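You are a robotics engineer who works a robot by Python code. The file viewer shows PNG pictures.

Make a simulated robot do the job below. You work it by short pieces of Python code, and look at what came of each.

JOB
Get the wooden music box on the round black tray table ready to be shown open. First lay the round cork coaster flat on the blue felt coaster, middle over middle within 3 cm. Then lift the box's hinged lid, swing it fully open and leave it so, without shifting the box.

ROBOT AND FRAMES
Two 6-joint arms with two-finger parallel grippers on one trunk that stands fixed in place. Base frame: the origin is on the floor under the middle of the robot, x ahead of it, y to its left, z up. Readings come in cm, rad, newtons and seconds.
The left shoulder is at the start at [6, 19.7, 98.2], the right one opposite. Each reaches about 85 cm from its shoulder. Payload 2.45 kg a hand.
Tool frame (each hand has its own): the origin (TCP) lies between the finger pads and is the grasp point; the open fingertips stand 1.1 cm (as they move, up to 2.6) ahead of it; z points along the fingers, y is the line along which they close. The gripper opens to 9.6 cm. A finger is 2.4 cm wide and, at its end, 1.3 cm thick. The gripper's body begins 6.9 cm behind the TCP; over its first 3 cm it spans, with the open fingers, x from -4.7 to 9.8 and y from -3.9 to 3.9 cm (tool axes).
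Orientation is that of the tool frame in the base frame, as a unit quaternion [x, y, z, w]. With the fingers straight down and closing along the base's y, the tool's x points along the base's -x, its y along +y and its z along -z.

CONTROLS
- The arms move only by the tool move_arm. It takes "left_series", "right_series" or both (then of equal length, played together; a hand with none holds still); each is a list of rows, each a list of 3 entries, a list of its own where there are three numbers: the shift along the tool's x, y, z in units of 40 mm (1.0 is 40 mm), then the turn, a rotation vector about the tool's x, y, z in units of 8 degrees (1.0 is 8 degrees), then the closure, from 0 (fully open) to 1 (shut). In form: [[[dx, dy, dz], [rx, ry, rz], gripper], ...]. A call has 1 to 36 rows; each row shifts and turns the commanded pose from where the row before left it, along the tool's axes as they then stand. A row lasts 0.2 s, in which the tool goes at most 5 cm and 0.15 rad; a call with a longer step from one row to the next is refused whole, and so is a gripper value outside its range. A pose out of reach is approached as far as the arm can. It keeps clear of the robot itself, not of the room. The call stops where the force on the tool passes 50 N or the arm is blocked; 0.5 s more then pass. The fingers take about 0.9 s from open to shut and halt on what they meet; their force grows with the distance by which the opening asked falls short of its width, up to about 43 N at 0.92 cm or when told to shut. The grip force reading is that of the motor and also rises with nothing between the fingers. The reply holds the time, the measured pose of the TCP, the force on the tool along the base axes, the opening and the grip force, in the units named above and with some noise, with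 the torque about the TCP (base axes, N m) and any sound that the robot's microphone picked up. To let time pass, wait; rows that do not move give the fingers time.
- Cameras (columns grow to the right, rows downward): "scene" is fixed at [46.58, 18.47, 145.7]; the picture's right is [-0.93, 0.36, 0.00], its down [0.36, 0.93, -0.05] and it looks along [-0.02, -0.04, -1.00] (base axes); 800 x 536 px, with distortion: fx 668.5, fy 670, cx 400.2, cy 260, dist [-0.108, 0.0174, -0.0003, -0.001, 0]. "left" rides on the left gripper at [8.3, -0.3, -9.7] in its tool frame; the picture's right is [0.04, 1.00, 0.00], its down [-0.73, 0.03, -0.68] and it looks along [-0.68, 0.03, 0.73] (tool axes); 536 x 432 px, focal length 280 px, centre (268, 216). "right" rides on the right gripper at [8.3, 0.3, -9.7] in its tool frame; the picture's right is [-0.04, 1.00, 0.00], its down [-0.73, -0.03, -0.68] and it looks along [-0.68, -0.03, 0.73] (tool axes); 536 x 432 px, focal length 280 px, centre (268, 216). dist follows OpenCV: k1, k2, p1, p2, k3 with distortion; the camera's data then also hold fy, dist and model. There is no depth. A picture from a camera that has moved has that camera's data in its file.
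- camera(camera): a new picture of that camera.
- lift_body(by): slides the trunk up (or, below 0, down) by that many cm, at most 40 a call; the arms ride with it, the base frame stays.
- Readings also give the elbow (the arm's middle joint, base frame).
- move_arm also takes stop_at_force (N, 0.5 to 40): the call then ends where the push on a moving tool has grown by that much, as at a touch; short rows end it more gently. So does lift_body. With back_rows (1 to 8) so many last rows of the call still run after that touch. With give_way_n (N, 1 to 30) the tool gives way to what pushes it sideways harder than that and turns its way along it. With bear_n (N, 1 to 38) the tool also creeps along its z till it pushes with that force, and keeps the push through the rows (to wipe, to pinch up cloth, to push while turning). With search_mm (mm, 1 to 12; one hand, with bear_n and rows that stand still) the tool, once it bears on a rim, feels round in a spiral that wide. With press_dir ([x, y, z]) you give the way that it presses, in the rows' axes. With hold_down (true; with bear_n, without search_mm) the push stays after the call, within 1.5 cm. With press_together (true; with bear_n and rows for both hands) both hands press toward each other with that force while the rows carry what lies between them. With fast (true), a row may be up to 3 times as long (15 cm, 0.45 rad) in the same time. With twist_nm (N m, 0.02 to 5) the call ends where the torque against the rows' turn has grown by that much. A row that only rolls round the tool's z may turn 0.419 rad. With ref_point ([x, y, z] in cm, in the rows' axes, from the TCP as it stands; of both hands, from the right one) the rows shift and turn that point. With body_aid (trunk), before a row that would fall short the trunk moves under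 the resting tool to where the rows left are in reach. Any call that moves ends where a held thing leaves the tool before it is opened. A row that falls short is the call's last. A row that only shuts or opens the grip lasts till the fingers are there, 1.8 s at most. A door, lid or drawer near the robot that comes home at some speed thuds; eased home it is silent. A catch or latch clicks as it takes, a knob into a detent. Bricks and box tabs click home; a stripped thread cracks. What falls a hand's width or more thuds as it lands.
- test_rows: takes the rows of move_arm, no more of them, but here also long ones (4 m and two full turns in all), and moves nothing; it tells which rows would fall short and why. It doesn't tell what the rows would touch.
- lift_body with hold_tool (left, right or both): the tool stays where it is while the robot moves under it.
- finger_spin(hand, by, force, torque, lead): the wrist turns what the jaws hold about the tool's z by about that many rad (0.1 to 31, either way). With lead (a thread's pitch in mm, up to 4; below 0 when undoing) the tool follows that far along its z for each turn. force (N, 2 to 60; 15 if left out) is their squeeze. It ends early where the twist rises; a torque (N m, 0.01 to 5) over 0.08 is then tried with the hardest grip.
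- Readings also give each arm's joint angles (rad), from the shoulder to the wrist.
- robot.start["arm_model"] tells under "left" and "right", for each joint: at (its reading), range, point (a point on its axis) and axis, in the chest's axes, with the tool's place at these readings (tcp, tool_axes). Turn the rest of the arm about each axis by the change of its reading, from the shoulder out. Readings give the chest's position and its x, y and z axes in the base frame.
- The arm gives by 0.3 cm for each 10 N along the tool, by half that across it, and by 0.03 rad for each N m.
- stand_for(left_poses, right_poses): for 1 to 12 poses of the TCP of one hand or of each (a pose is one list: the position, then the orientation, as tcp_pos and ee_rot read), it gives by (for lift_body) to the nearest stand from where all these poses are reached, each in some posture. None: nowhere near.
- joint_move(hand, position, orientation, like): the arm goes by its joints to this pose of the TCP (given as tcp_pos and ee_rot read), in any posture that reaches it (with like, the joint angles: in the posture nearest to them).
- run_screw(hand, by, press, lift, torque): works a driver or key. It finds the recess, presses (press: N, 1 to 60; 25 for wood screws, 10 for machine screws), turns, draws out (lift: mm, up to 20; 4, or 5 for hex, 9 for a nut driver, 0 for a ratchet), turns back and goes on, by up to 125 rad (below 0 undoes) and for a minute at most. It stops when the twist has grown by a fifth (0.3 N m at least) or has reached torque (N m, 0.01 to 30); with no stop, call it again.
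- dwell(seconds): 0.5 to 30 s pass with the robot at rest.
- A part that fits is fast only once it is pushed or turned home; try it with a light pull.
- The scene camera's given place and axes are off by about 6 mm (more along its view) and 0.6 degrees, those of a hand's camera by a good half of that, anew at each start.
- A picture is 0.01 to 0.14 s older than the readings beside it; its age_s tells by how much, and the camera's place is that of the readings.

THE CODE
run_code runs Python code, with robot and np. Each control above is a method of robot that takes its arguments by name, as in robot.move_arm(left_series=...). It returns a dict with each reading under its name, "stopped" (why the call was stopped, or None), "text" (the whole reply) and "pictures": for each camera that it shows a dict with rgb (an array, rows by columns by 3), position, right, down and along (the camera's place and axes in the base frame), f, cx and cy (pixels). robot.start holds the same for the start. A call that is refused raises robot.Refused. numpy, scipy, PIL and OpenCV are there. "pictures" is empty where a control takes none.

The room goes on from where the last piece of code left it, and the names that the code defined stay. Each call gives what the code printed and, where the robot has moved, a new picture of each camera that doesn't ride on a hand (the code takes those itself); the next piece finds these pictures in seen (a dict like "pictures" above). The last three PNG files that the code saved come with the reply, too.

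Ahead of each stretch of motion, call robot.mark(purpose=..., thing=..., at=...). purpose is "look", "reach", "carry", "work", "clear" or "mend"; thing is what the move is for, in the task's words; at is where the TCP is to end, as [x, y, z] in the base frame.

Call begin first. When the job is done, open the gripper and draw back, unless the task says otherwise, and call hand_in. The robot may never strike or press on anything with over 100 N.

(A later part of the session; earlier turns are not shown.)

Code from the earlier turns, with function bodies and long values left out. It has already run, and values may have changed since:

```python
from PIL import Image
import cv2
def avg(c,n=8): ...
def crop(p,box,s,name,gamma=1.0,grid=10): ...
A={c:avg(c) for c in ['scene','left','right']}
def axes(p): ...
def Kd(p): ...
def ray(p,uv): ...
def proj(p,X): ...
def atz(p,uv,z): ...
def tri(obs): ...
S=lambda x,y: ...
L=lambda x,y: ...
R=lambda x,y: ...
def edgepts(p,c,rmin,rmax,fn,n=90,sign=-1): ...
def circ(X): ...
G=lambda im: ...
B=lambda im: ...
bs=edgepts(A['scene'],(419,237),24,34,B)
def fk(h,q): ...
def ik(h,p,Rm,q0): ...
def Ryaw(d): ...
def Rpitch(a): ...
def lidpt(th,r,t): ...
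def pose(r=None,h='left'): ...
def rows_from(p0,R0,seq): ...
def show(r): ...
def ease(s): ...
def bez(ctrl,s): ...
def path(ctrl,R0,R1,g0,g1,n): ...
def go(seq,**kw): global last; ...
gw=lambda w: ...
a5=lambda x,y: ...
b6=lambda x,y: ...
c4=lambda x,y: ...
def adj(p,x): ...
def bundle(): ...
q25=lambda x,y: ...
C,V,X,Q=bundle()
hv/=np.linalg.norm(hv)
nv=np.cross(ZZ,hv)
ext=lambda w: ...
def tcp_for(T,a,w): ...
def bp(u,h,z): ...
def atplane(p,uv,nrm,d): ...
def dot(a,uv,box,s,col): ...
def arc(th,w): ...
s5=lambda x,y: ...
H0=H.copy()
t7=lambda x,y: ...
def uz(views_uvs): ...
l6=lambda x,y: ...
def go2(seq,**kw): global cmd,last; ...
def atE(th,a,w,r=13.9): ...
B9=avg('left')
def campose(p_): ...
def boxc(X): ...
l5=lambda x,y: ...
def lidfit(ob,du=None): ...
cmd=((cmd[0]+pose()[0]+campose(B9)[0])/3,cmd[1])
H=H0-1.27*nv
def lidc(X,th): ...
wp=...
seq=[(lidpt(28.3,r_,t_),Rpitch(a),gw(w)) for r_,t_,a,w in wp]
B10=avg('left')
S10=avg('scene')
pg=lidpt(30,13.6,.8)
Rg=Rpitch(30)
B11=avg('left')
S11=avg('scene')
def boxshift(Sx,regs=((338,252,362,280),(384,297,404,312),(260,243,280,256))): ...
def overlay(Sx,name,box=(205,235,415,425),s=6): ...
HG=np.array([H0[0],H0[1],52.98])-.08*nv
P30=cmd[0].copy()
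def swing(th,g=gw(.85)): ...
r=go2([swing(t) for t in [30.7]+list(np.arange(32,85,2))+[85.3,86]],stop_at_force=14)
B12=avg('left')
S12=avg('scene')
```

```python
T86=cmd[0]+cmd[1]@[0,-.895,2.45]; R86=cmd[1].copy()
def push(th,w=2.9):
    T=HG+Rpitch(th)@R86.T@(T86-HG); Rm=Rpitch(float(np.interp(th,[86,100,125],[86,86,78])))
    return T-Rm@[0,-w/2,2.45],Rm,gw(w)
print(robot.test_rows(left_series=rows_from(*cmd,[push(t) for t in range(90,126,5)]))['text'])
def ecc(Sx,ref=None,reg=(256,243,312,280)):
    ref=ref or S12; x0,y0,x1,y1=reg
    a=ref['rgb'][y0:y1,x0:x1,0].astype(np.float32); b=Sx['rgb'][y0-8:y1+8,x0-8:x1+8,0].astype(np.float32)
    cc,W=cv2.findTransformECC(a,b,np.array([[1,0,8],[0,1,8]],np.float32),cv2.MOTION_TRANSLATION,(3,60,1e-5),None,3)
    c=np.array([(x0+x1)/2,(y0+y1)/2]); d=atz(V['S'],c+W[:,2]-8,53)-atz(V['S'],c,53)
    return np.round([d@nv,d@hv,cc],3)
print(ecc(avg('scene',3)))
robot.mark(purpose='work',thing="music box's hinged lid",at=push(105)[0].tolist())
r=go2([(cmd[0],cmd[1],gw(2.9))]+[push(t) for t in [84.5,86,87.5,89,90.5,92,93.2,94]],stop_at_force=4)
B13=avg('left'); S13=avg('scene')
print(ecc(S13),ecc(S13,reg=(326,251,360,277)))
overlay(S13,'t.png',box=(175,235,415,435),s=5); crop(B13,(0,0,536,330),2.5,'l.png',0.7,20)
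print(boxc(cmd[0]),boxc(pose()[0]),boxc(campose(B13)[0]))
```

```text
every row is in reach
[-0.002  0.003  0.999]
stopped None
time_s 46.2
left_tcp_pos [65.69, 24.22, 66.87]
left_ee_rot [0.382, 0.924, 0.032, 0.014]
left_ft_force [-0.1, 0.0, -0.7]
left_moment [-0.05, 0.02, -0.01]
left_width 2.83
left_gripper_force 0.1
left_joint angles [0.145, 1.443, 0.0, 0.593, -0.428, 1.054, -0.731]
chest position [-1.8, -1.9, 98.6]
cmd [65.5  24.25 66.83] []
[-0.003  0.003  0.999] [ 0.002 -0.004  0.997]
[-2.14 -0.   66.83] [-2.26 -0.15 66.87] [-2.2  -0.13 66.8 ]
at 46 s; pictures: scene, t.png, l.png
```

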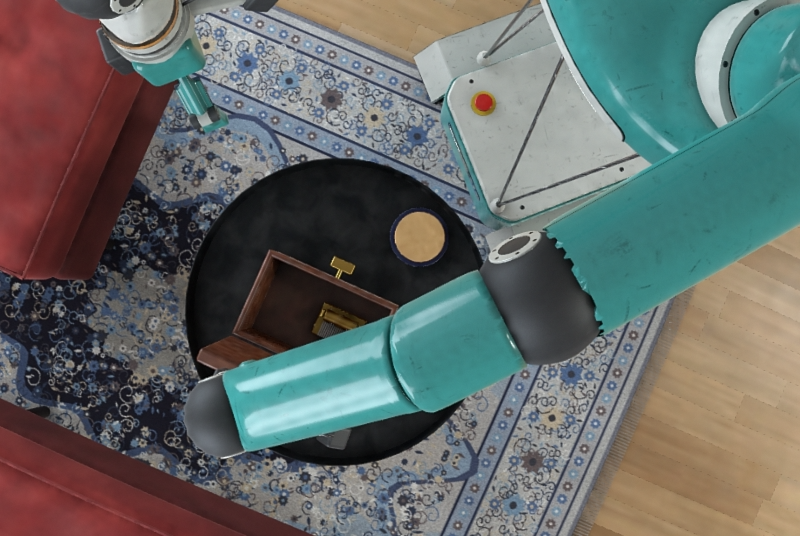

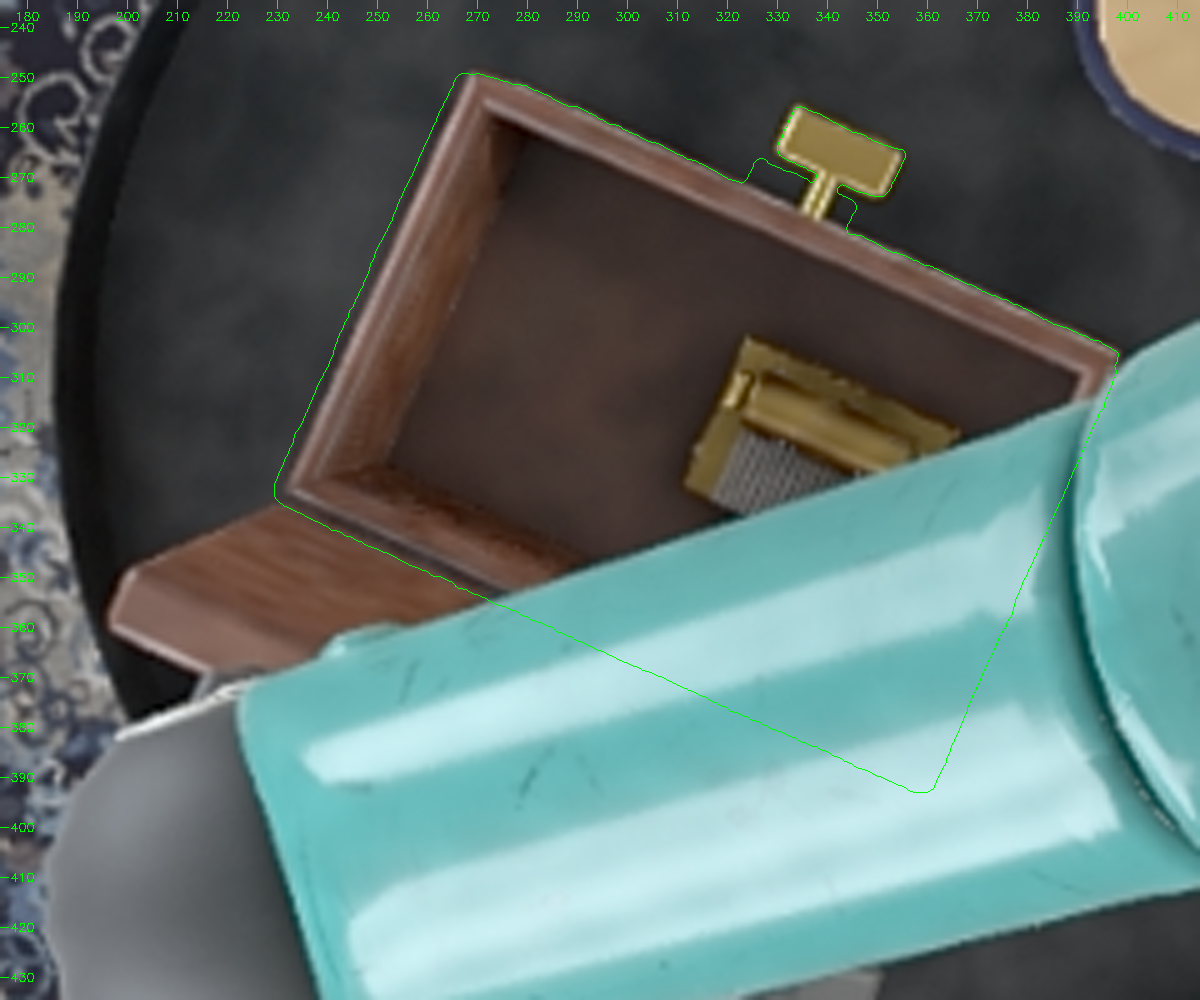

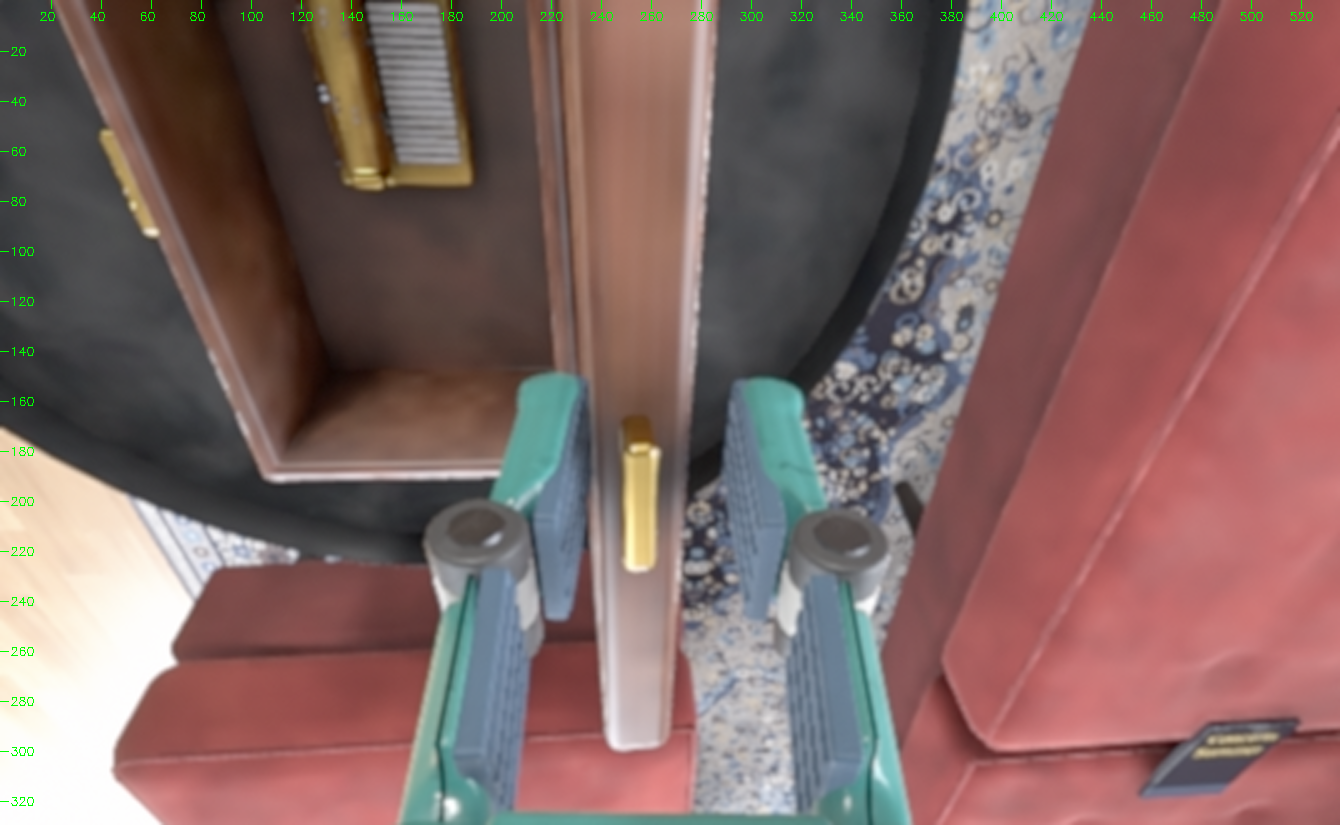

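```python
def push(th,w=2.9):
    T=HG+Rpitch(th)@R86.T@(T86-HG); Rm=Rpitch(float(np.interp(th,[94,125],[86,77])))
    return T-Rm@[0,-w/2,2.45],Rm,gw(w)
robot.mark(purpose='work',thing="music box's hinged lid",at=push(108)[0].tolist())
th=94
while th<113:
    r=go2([push(th+d) for d in (1,2,3,4)],stop_at_force=1.6); th+=4
    S14=avg('scene',4); e=ecc(S14); print('>>',th,e,ecc(S14,reg=(326,251,360,277)))
    if r['stopped'] or np.hypot(e[0],e[1])>.03: break
B14=avg('left')
overlay(S14,'t.png',box=(175,235,415,435),s=5); crop(B14,(0,0,536,330),2.5,'l.png',0.7,20)
print(boxc(cmd[0]),boxc(pose()[0]),boxc(campose(B14)[0]))
```

```text
stopped None
time_s 47.5
left_tcp_pos [66.2, 24.72, 66.79]
left_ee_rot [0.381, 0.923, 0.041, 0.023]
left_ft_force [-0.7, -0.7, 0.3]
left_moment [-0.05, 0.02, -0.02]
left_width 2.88
left_gripper_force 0.6
left_joint angles [0.15, 1.454, 0.0, 0.571, -0.44, 1.042, -0.733]
chest position [-1.81, -1.9, 98.6]
cmd [66.02 24.77 66.77] []
>> 98 [-0.004  0.005  0.999] [0.001 0.001 0.998]
stopped stopped in row 4 (left hand): the force on the tool changed by as much as was asked; the commanded pose now lies on the row's line, as far along as the tool got
time_s 49.0
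left_tcp_pos [66.47, 25.07, 66.7]
left_ee_rot [0.378, 0.924, 0.049, 0.027]
left_ft_force [-0.8, -0.6, 0.2]
left_moment [-0.04, 0.07, -0.02]
left_width 2.88
left_gripper_force 0.7
left_joint angles [0.152, 1.456, 0.0, 0.571, -0.454, 1.026, -0.721]
chest position [-1.8, -1.9, 98.59]
cmd [66.47 25.07 66.7 ] []
>> 102 [-0.009  0.007  0.999] [-0.001 -0.002  0.999]
[-3.41 -0.11 66.7 ] [-3.41 -0.11 66.7 ] [-3.36 -0.17 66.73]
at 49 s; pictures: scene, t.png, l.png
```

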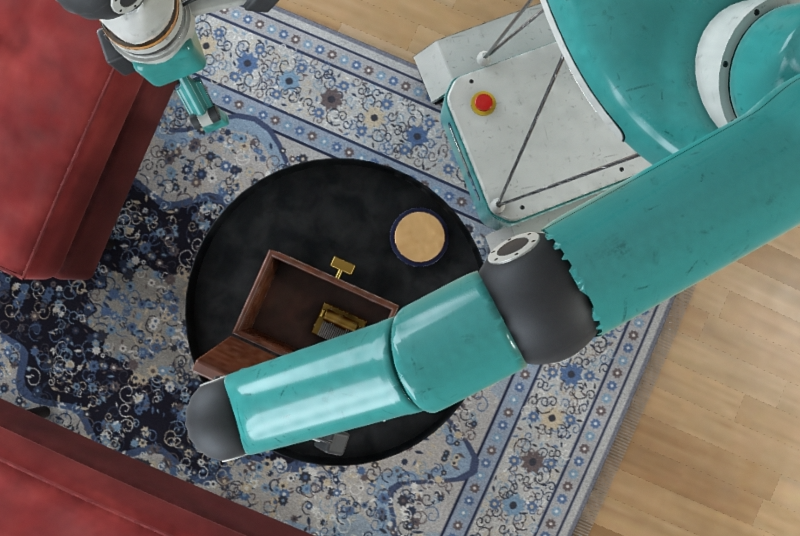

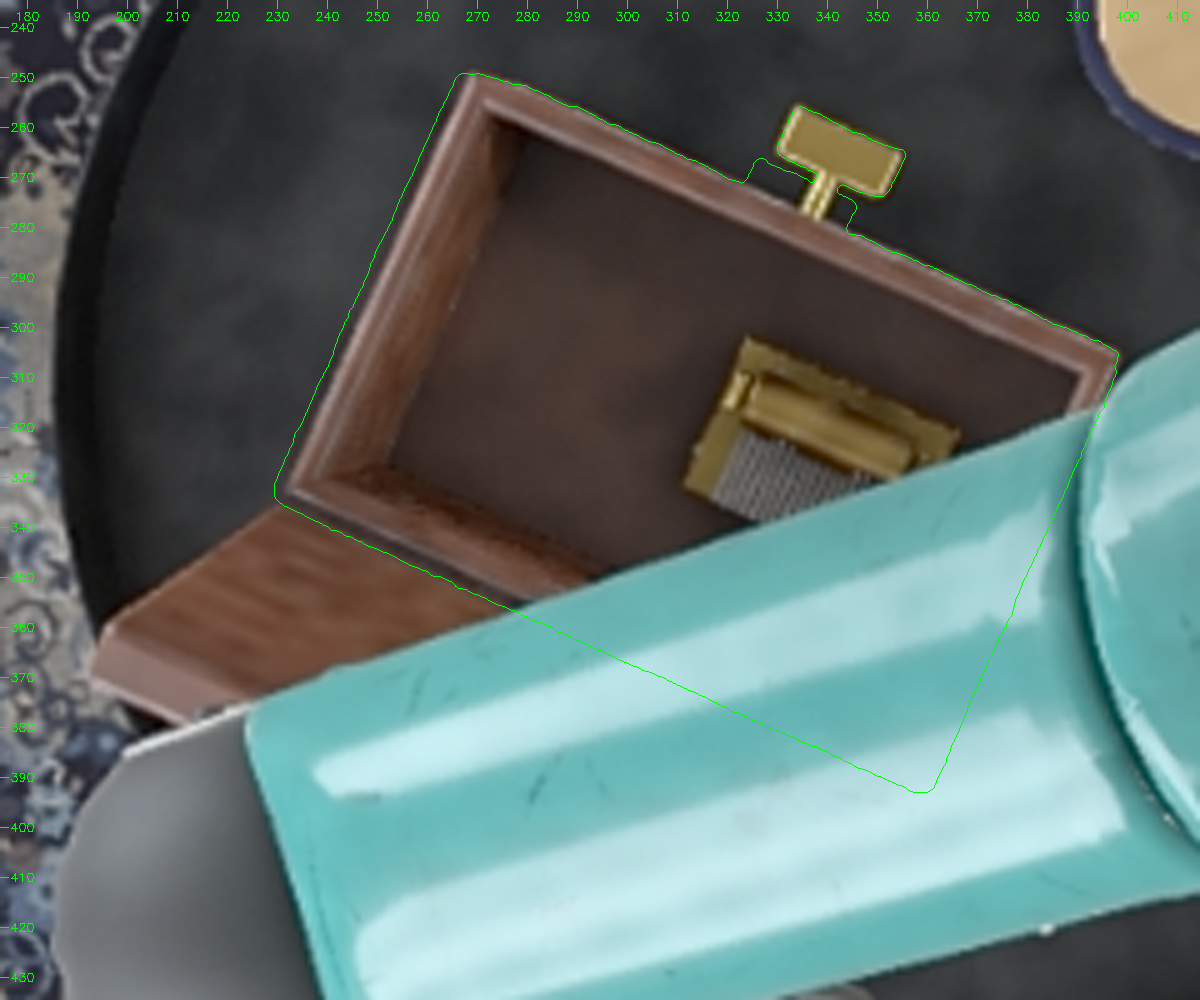

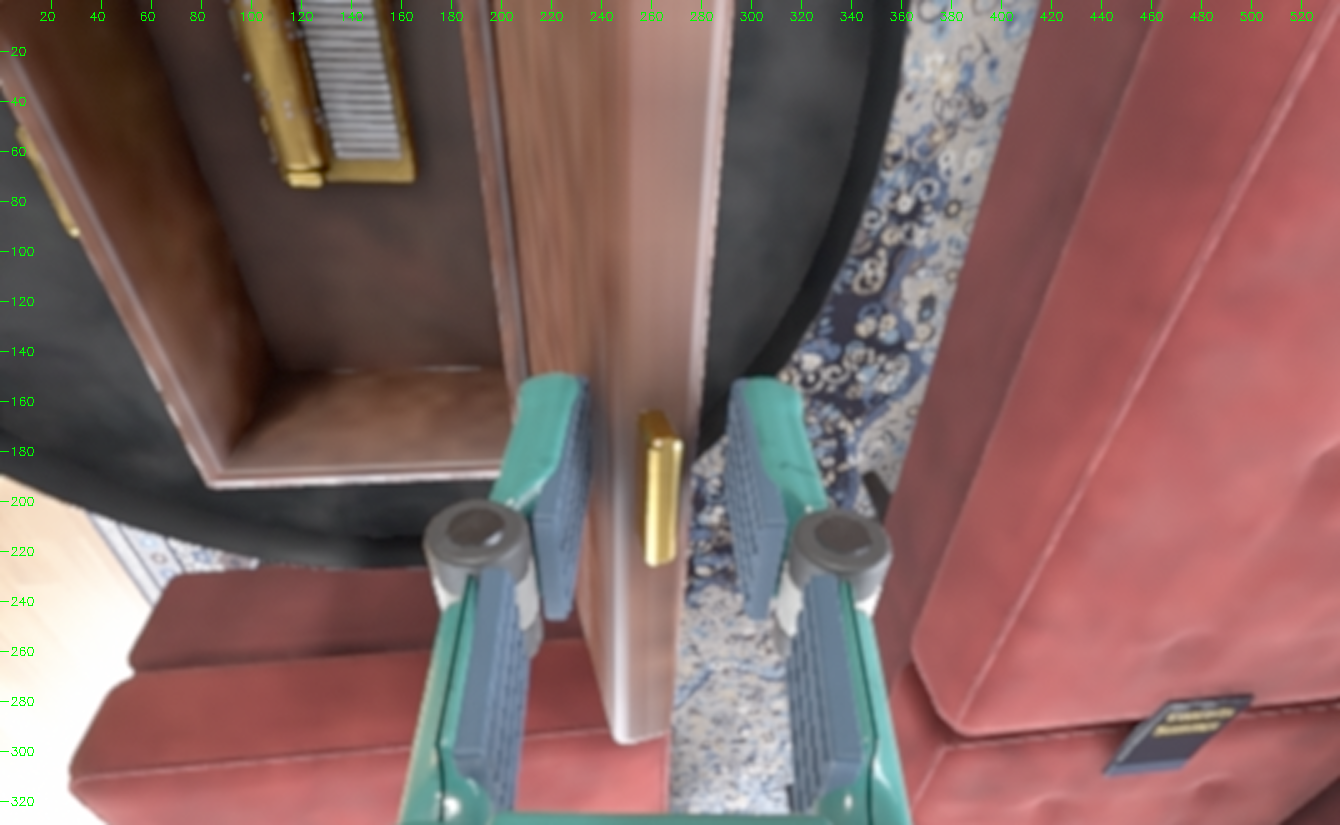

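```python
ths=np.arange(98,103,.1); thn=ths[np.argmin([abs((push(t)[0]-H0)@nv+3.33) for t in ths])]; print(thn)
cmd=push(thn)[:2]
robot.mark(purpose='work',thing="music box's hinged lid",at=push(thn+1.6)[0].tolist())
r=go2([push(thn+d) for d in (.4,.8,1.2,1.6,1.6,1.6,1.6)],stop_at_force=3)
S15=avg('scene'); B15=avg('left')
print('box',ecc(S15),'key',ecc(S15,reg=(326,251,360,277)),'lid',ecc(S15,S14,reg=(204,338,228,362)))
print(boxc(cmd[0]),boxc(pose()[0]),boxc(campose(B15)[0]))
Image.fromarray(np.hstack([crop(p_,(185,240,305,390),6,None,.7) for p_ in (S14,S15)])).save('t.png')
d=dict(S15); d['rgb']=128+3*(S15['rgb']-S14['rgb']); crop(d,(175,235,415,435),4,'d.png')
```

```text
100.49999999999986
stopped None
time_s 50.5
left_tcp_pos [66.43, 25.32, 66.63]
left_ee_rot [0.381, 0.923, 0.051, 0.025]
left_ft_force [-0.9, -2.6, 0.8]
left_moment [-0.03, 0.03, 0.03]
left_width 2.88
left_gripper_force 0.9
left_joint angles [0.154, 1.464, 0.0, 0.55, -0.454, 1.038, -0.733]
chest position [-1.81, -1.91, 98.6]
cmd [66.54 25.29 66.65] ['left_mean force: [-0.85, -1.9, 0.8]', 'right_mean force: [0.09, -0.08, 0.15]']
box [-0.065 -0.019  0.985] key [-0.041 -0.023  0.992] lid [-0.159  0.017  0.998]
[-3.62 -0.   66.65] [-3.56  0.1  66.63] [-3.51 -0.03 66.62]
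at 51 s; pictures: scene, t.png, d.png
```

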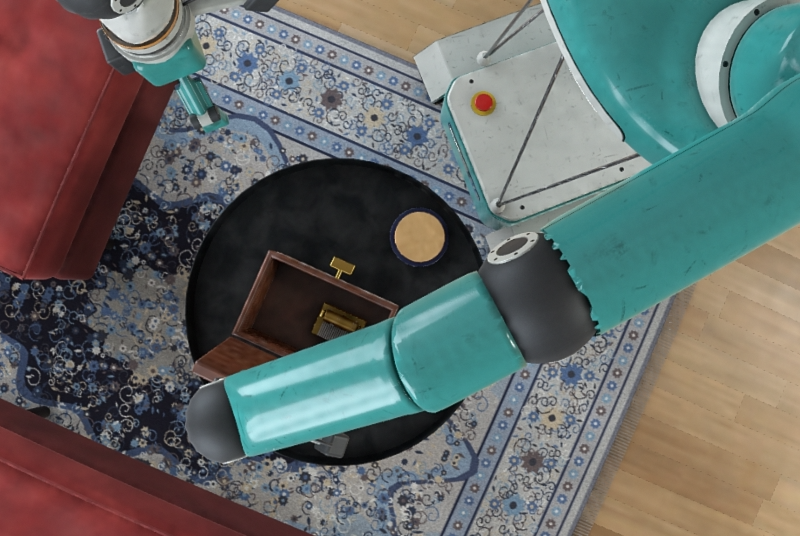

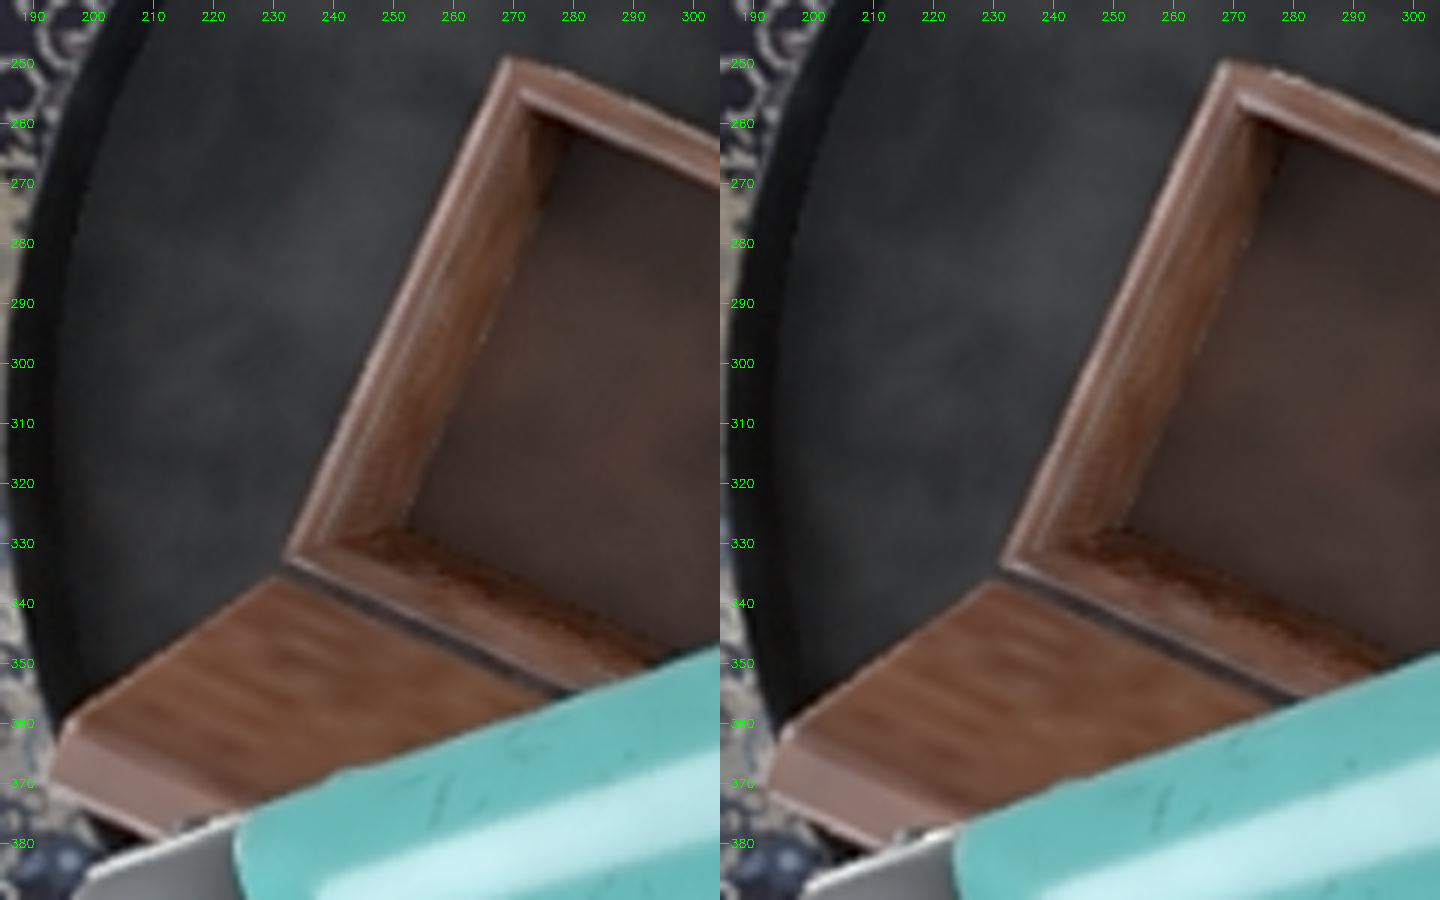

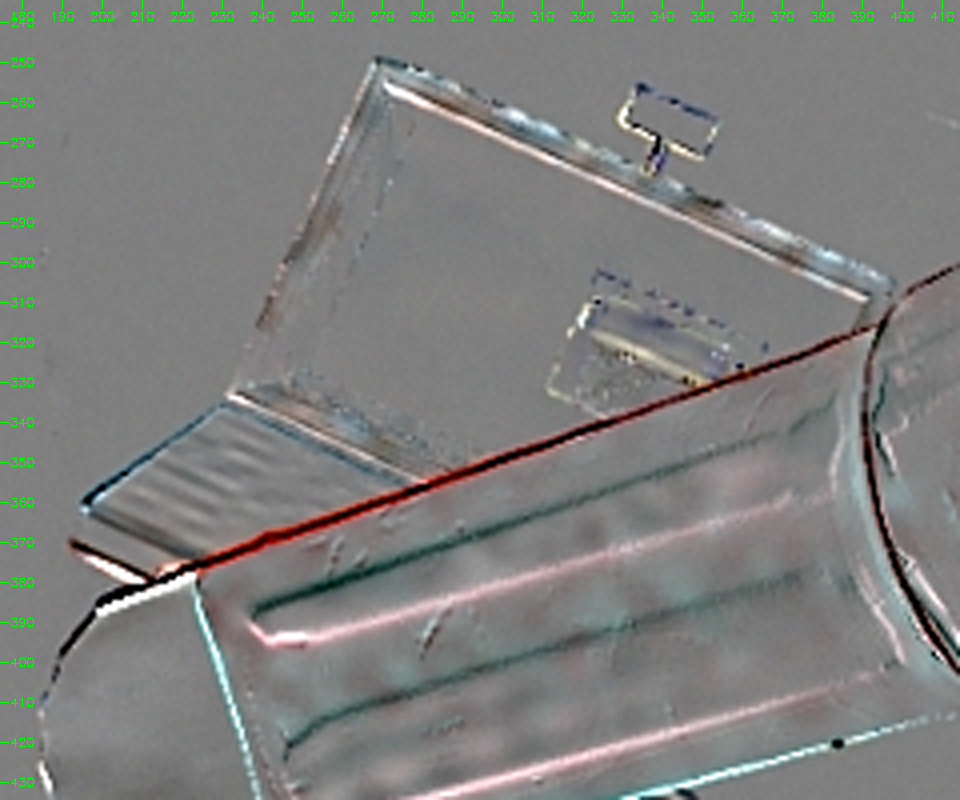

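```python
pe=np.array([46.,30,80])
robot.mark(purpose='clear',thing="music box's hinged lid",at=pe.tolist())
pa,Ra,_=push(thn-.2); up=-Ra[:,2]
seq=[push(thn+.8),push(thn),(pa,Ra,gw(4.0)),(pa+.4*up,Ra,gw(5)),(pa+1.2*up,Ra,gw(5.8)),(pa+2.4*up,Ra,gw(6.4)),(pa+4*up,Ra,gw(7))]
pb=seq[-1][0]; n=12
for i in range(1,n+1):
    s=i/n; seq.append((bez([pb,pb+6*up,(pb+pe)/2+[0,0,4.5],pe],1-(1-s)**1.5),Ra,gw(min(9.6,7+5*s))))
print(robot.test_rows(left_series=rows_from(*cmd,seq))['text'])
r=go2(seq)
S16=avg('scene'); B16=avg('left'); R16=avg('right')
print('box',ecc(S16),'key vs start',ecc(S16,A['scene'],reg=(332,251,360,268)),'lid vs stop',ecc(S16,S14,reg=(204,338,228,362)))
print('cork',circ(atz(V['S'],edgepts(S16,(419,236),21,28,G),45.6)),'blue',circ(atz(V['S'],edgepts(S16,(419,237),28,34,B),44.8)),'blue at start',circ(atz(V['S'],bs,44.8)))
overlay(S16,'t.png',box=(175,190,470,460),s=4); crop(B16,(0,0,536,330),2.2,'l.png',0.7,0); crop(R16,(300,0,536,240),4,'r.png',0.7,0)
```

```text
every row is in reach
stopped None
time_s 55.4
left_tcp_pos [46.25, 30.05, 80.08]
left_ee_rot [0.381, 0.923, 0.048, 0.02]
left_ft_force [-0.2, 0.1, 0.1]
left_moment [0.02, 0.0, -0.01]
left_width 9.48
left_gripper_force 0.1
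left_joint angles [0.229, 0.578, 0.0, 1.911, -0.695, 0.614, -0.454]
chest position [-1.81, -1.9, 98.6]
cmd [46. 30. 80.] []
box [-0.04   0.007  0.995] key vs start [ 0.009 -0.043  0.993] lid vs stop [-0.042 -0.002  0.998]
cork (array([41.32, 12.04,  3.79]), np.float64(0.012)) blue (array([41.35, 12.01,  4.53]), np.float64(0.027)) blue at start (array([41.37, 12.02,  4.53]), np.float64(0.028))
at 55 s; pictures: scene, t.png, l.png, r.png
```

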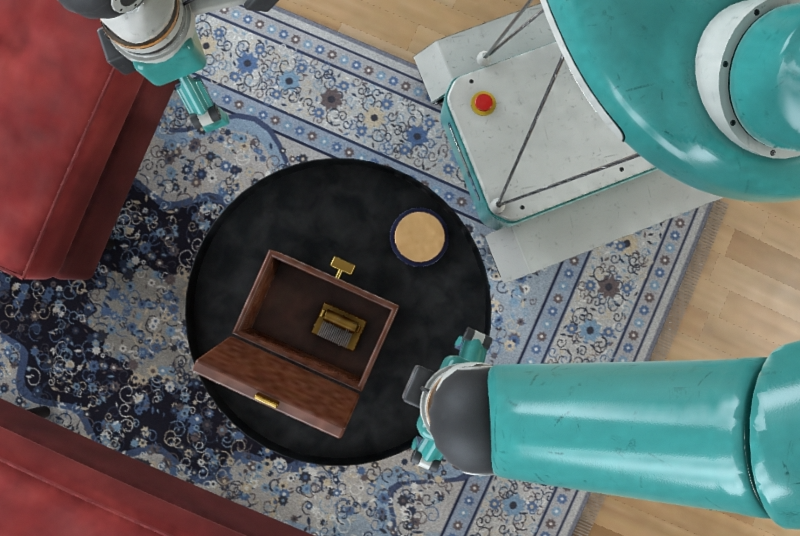

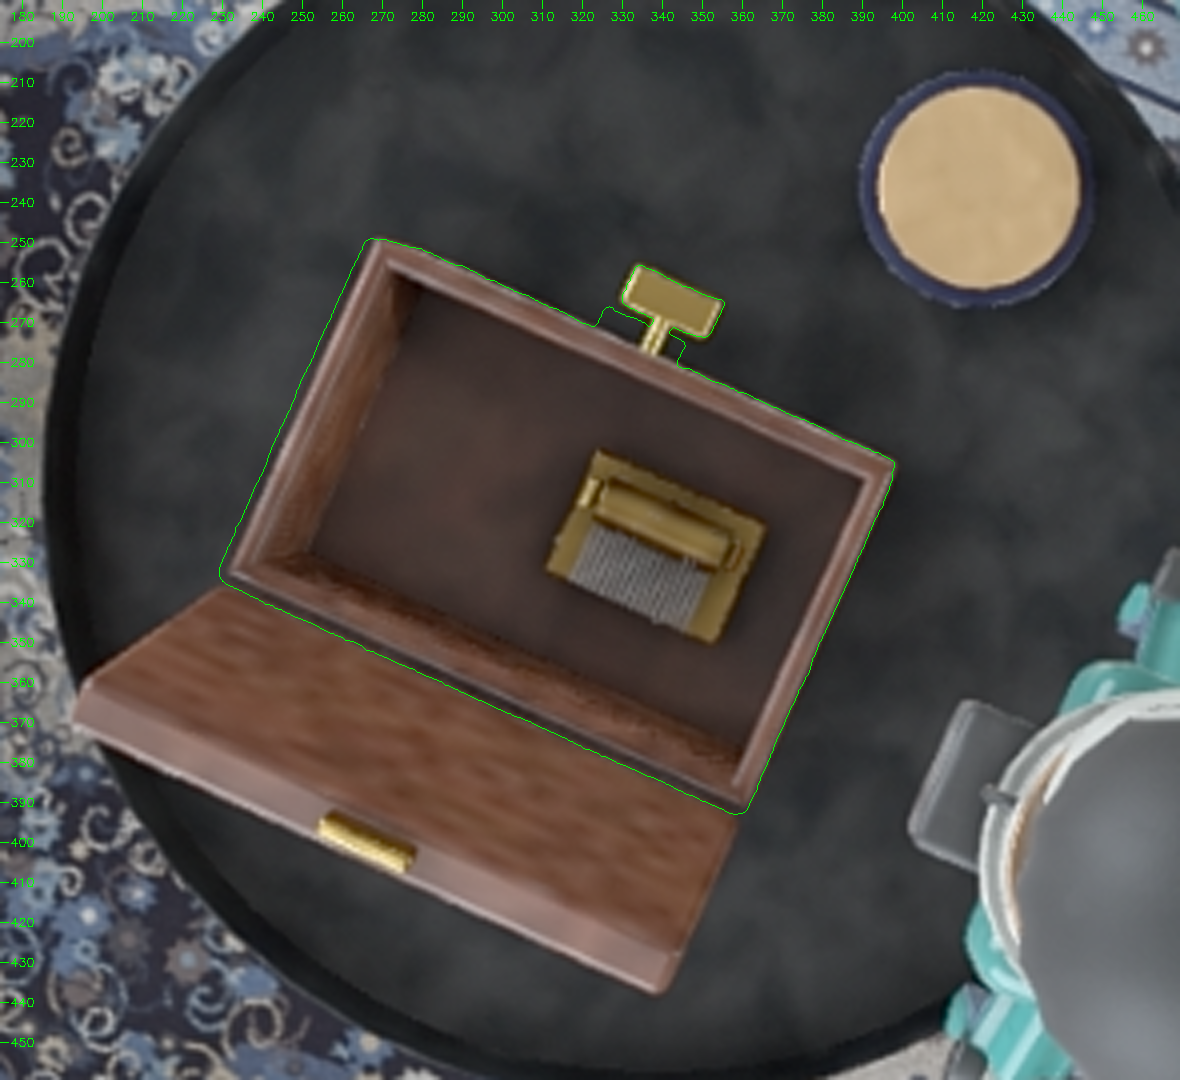

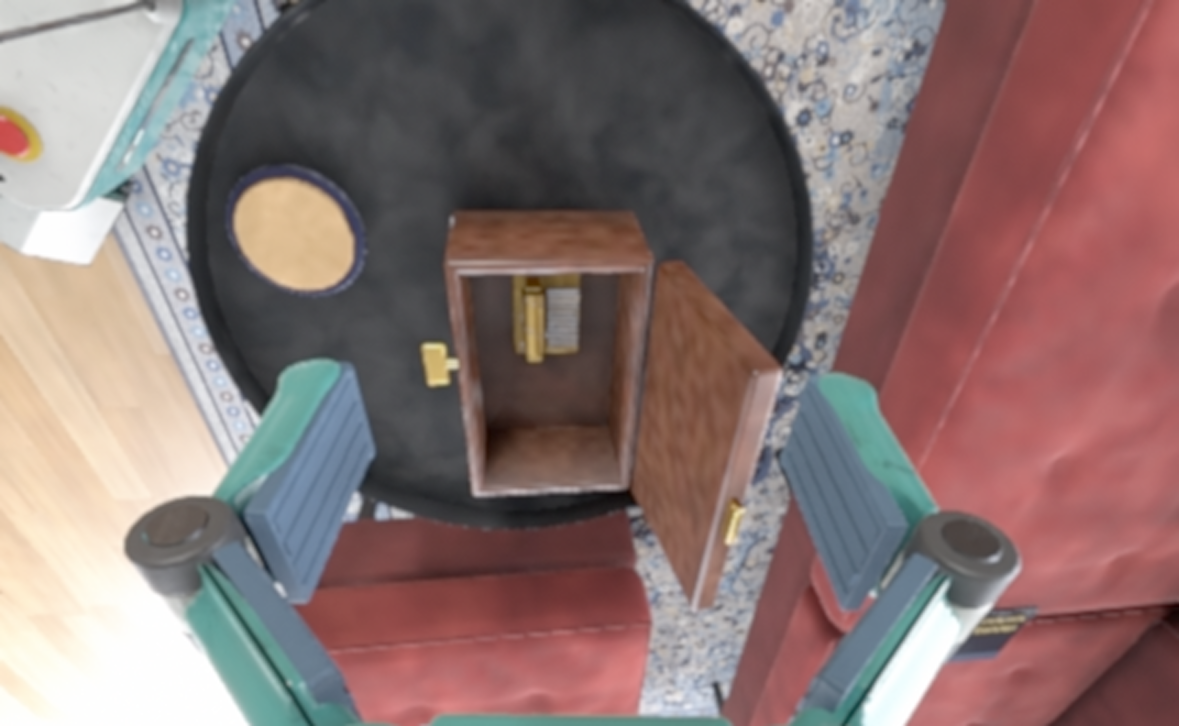

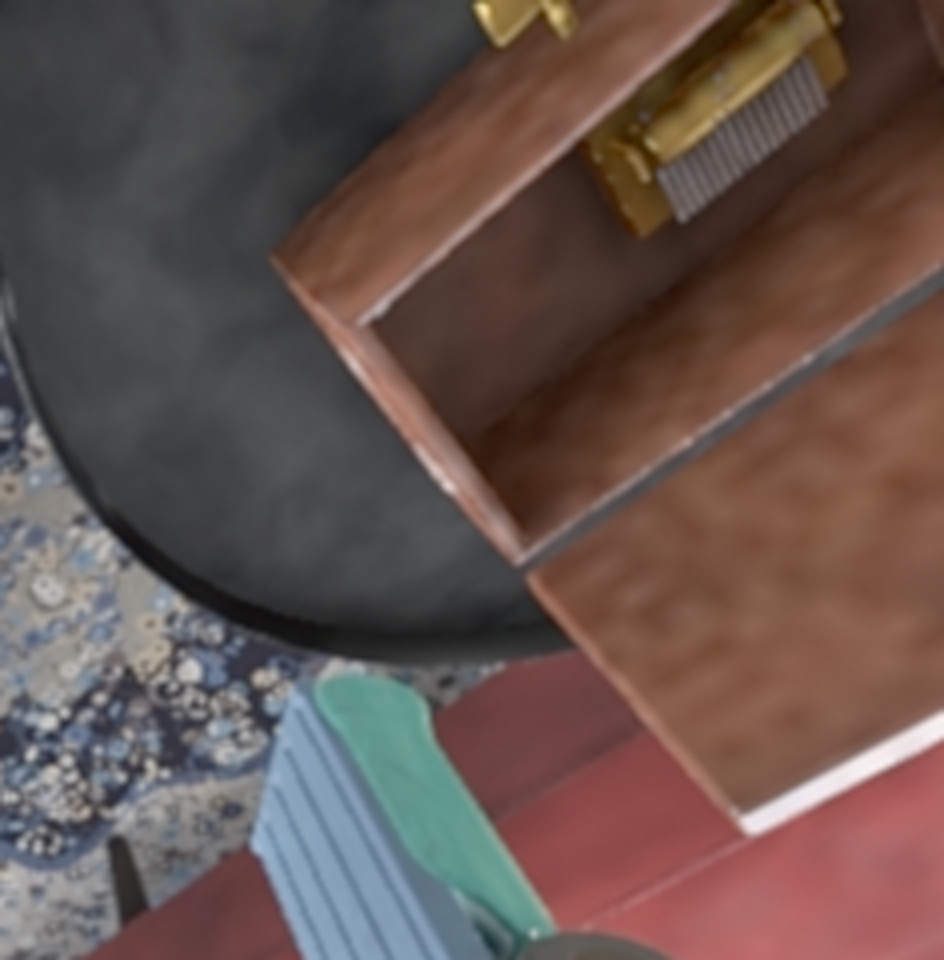

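Request:
hand_in()

```text
Handed in.
```

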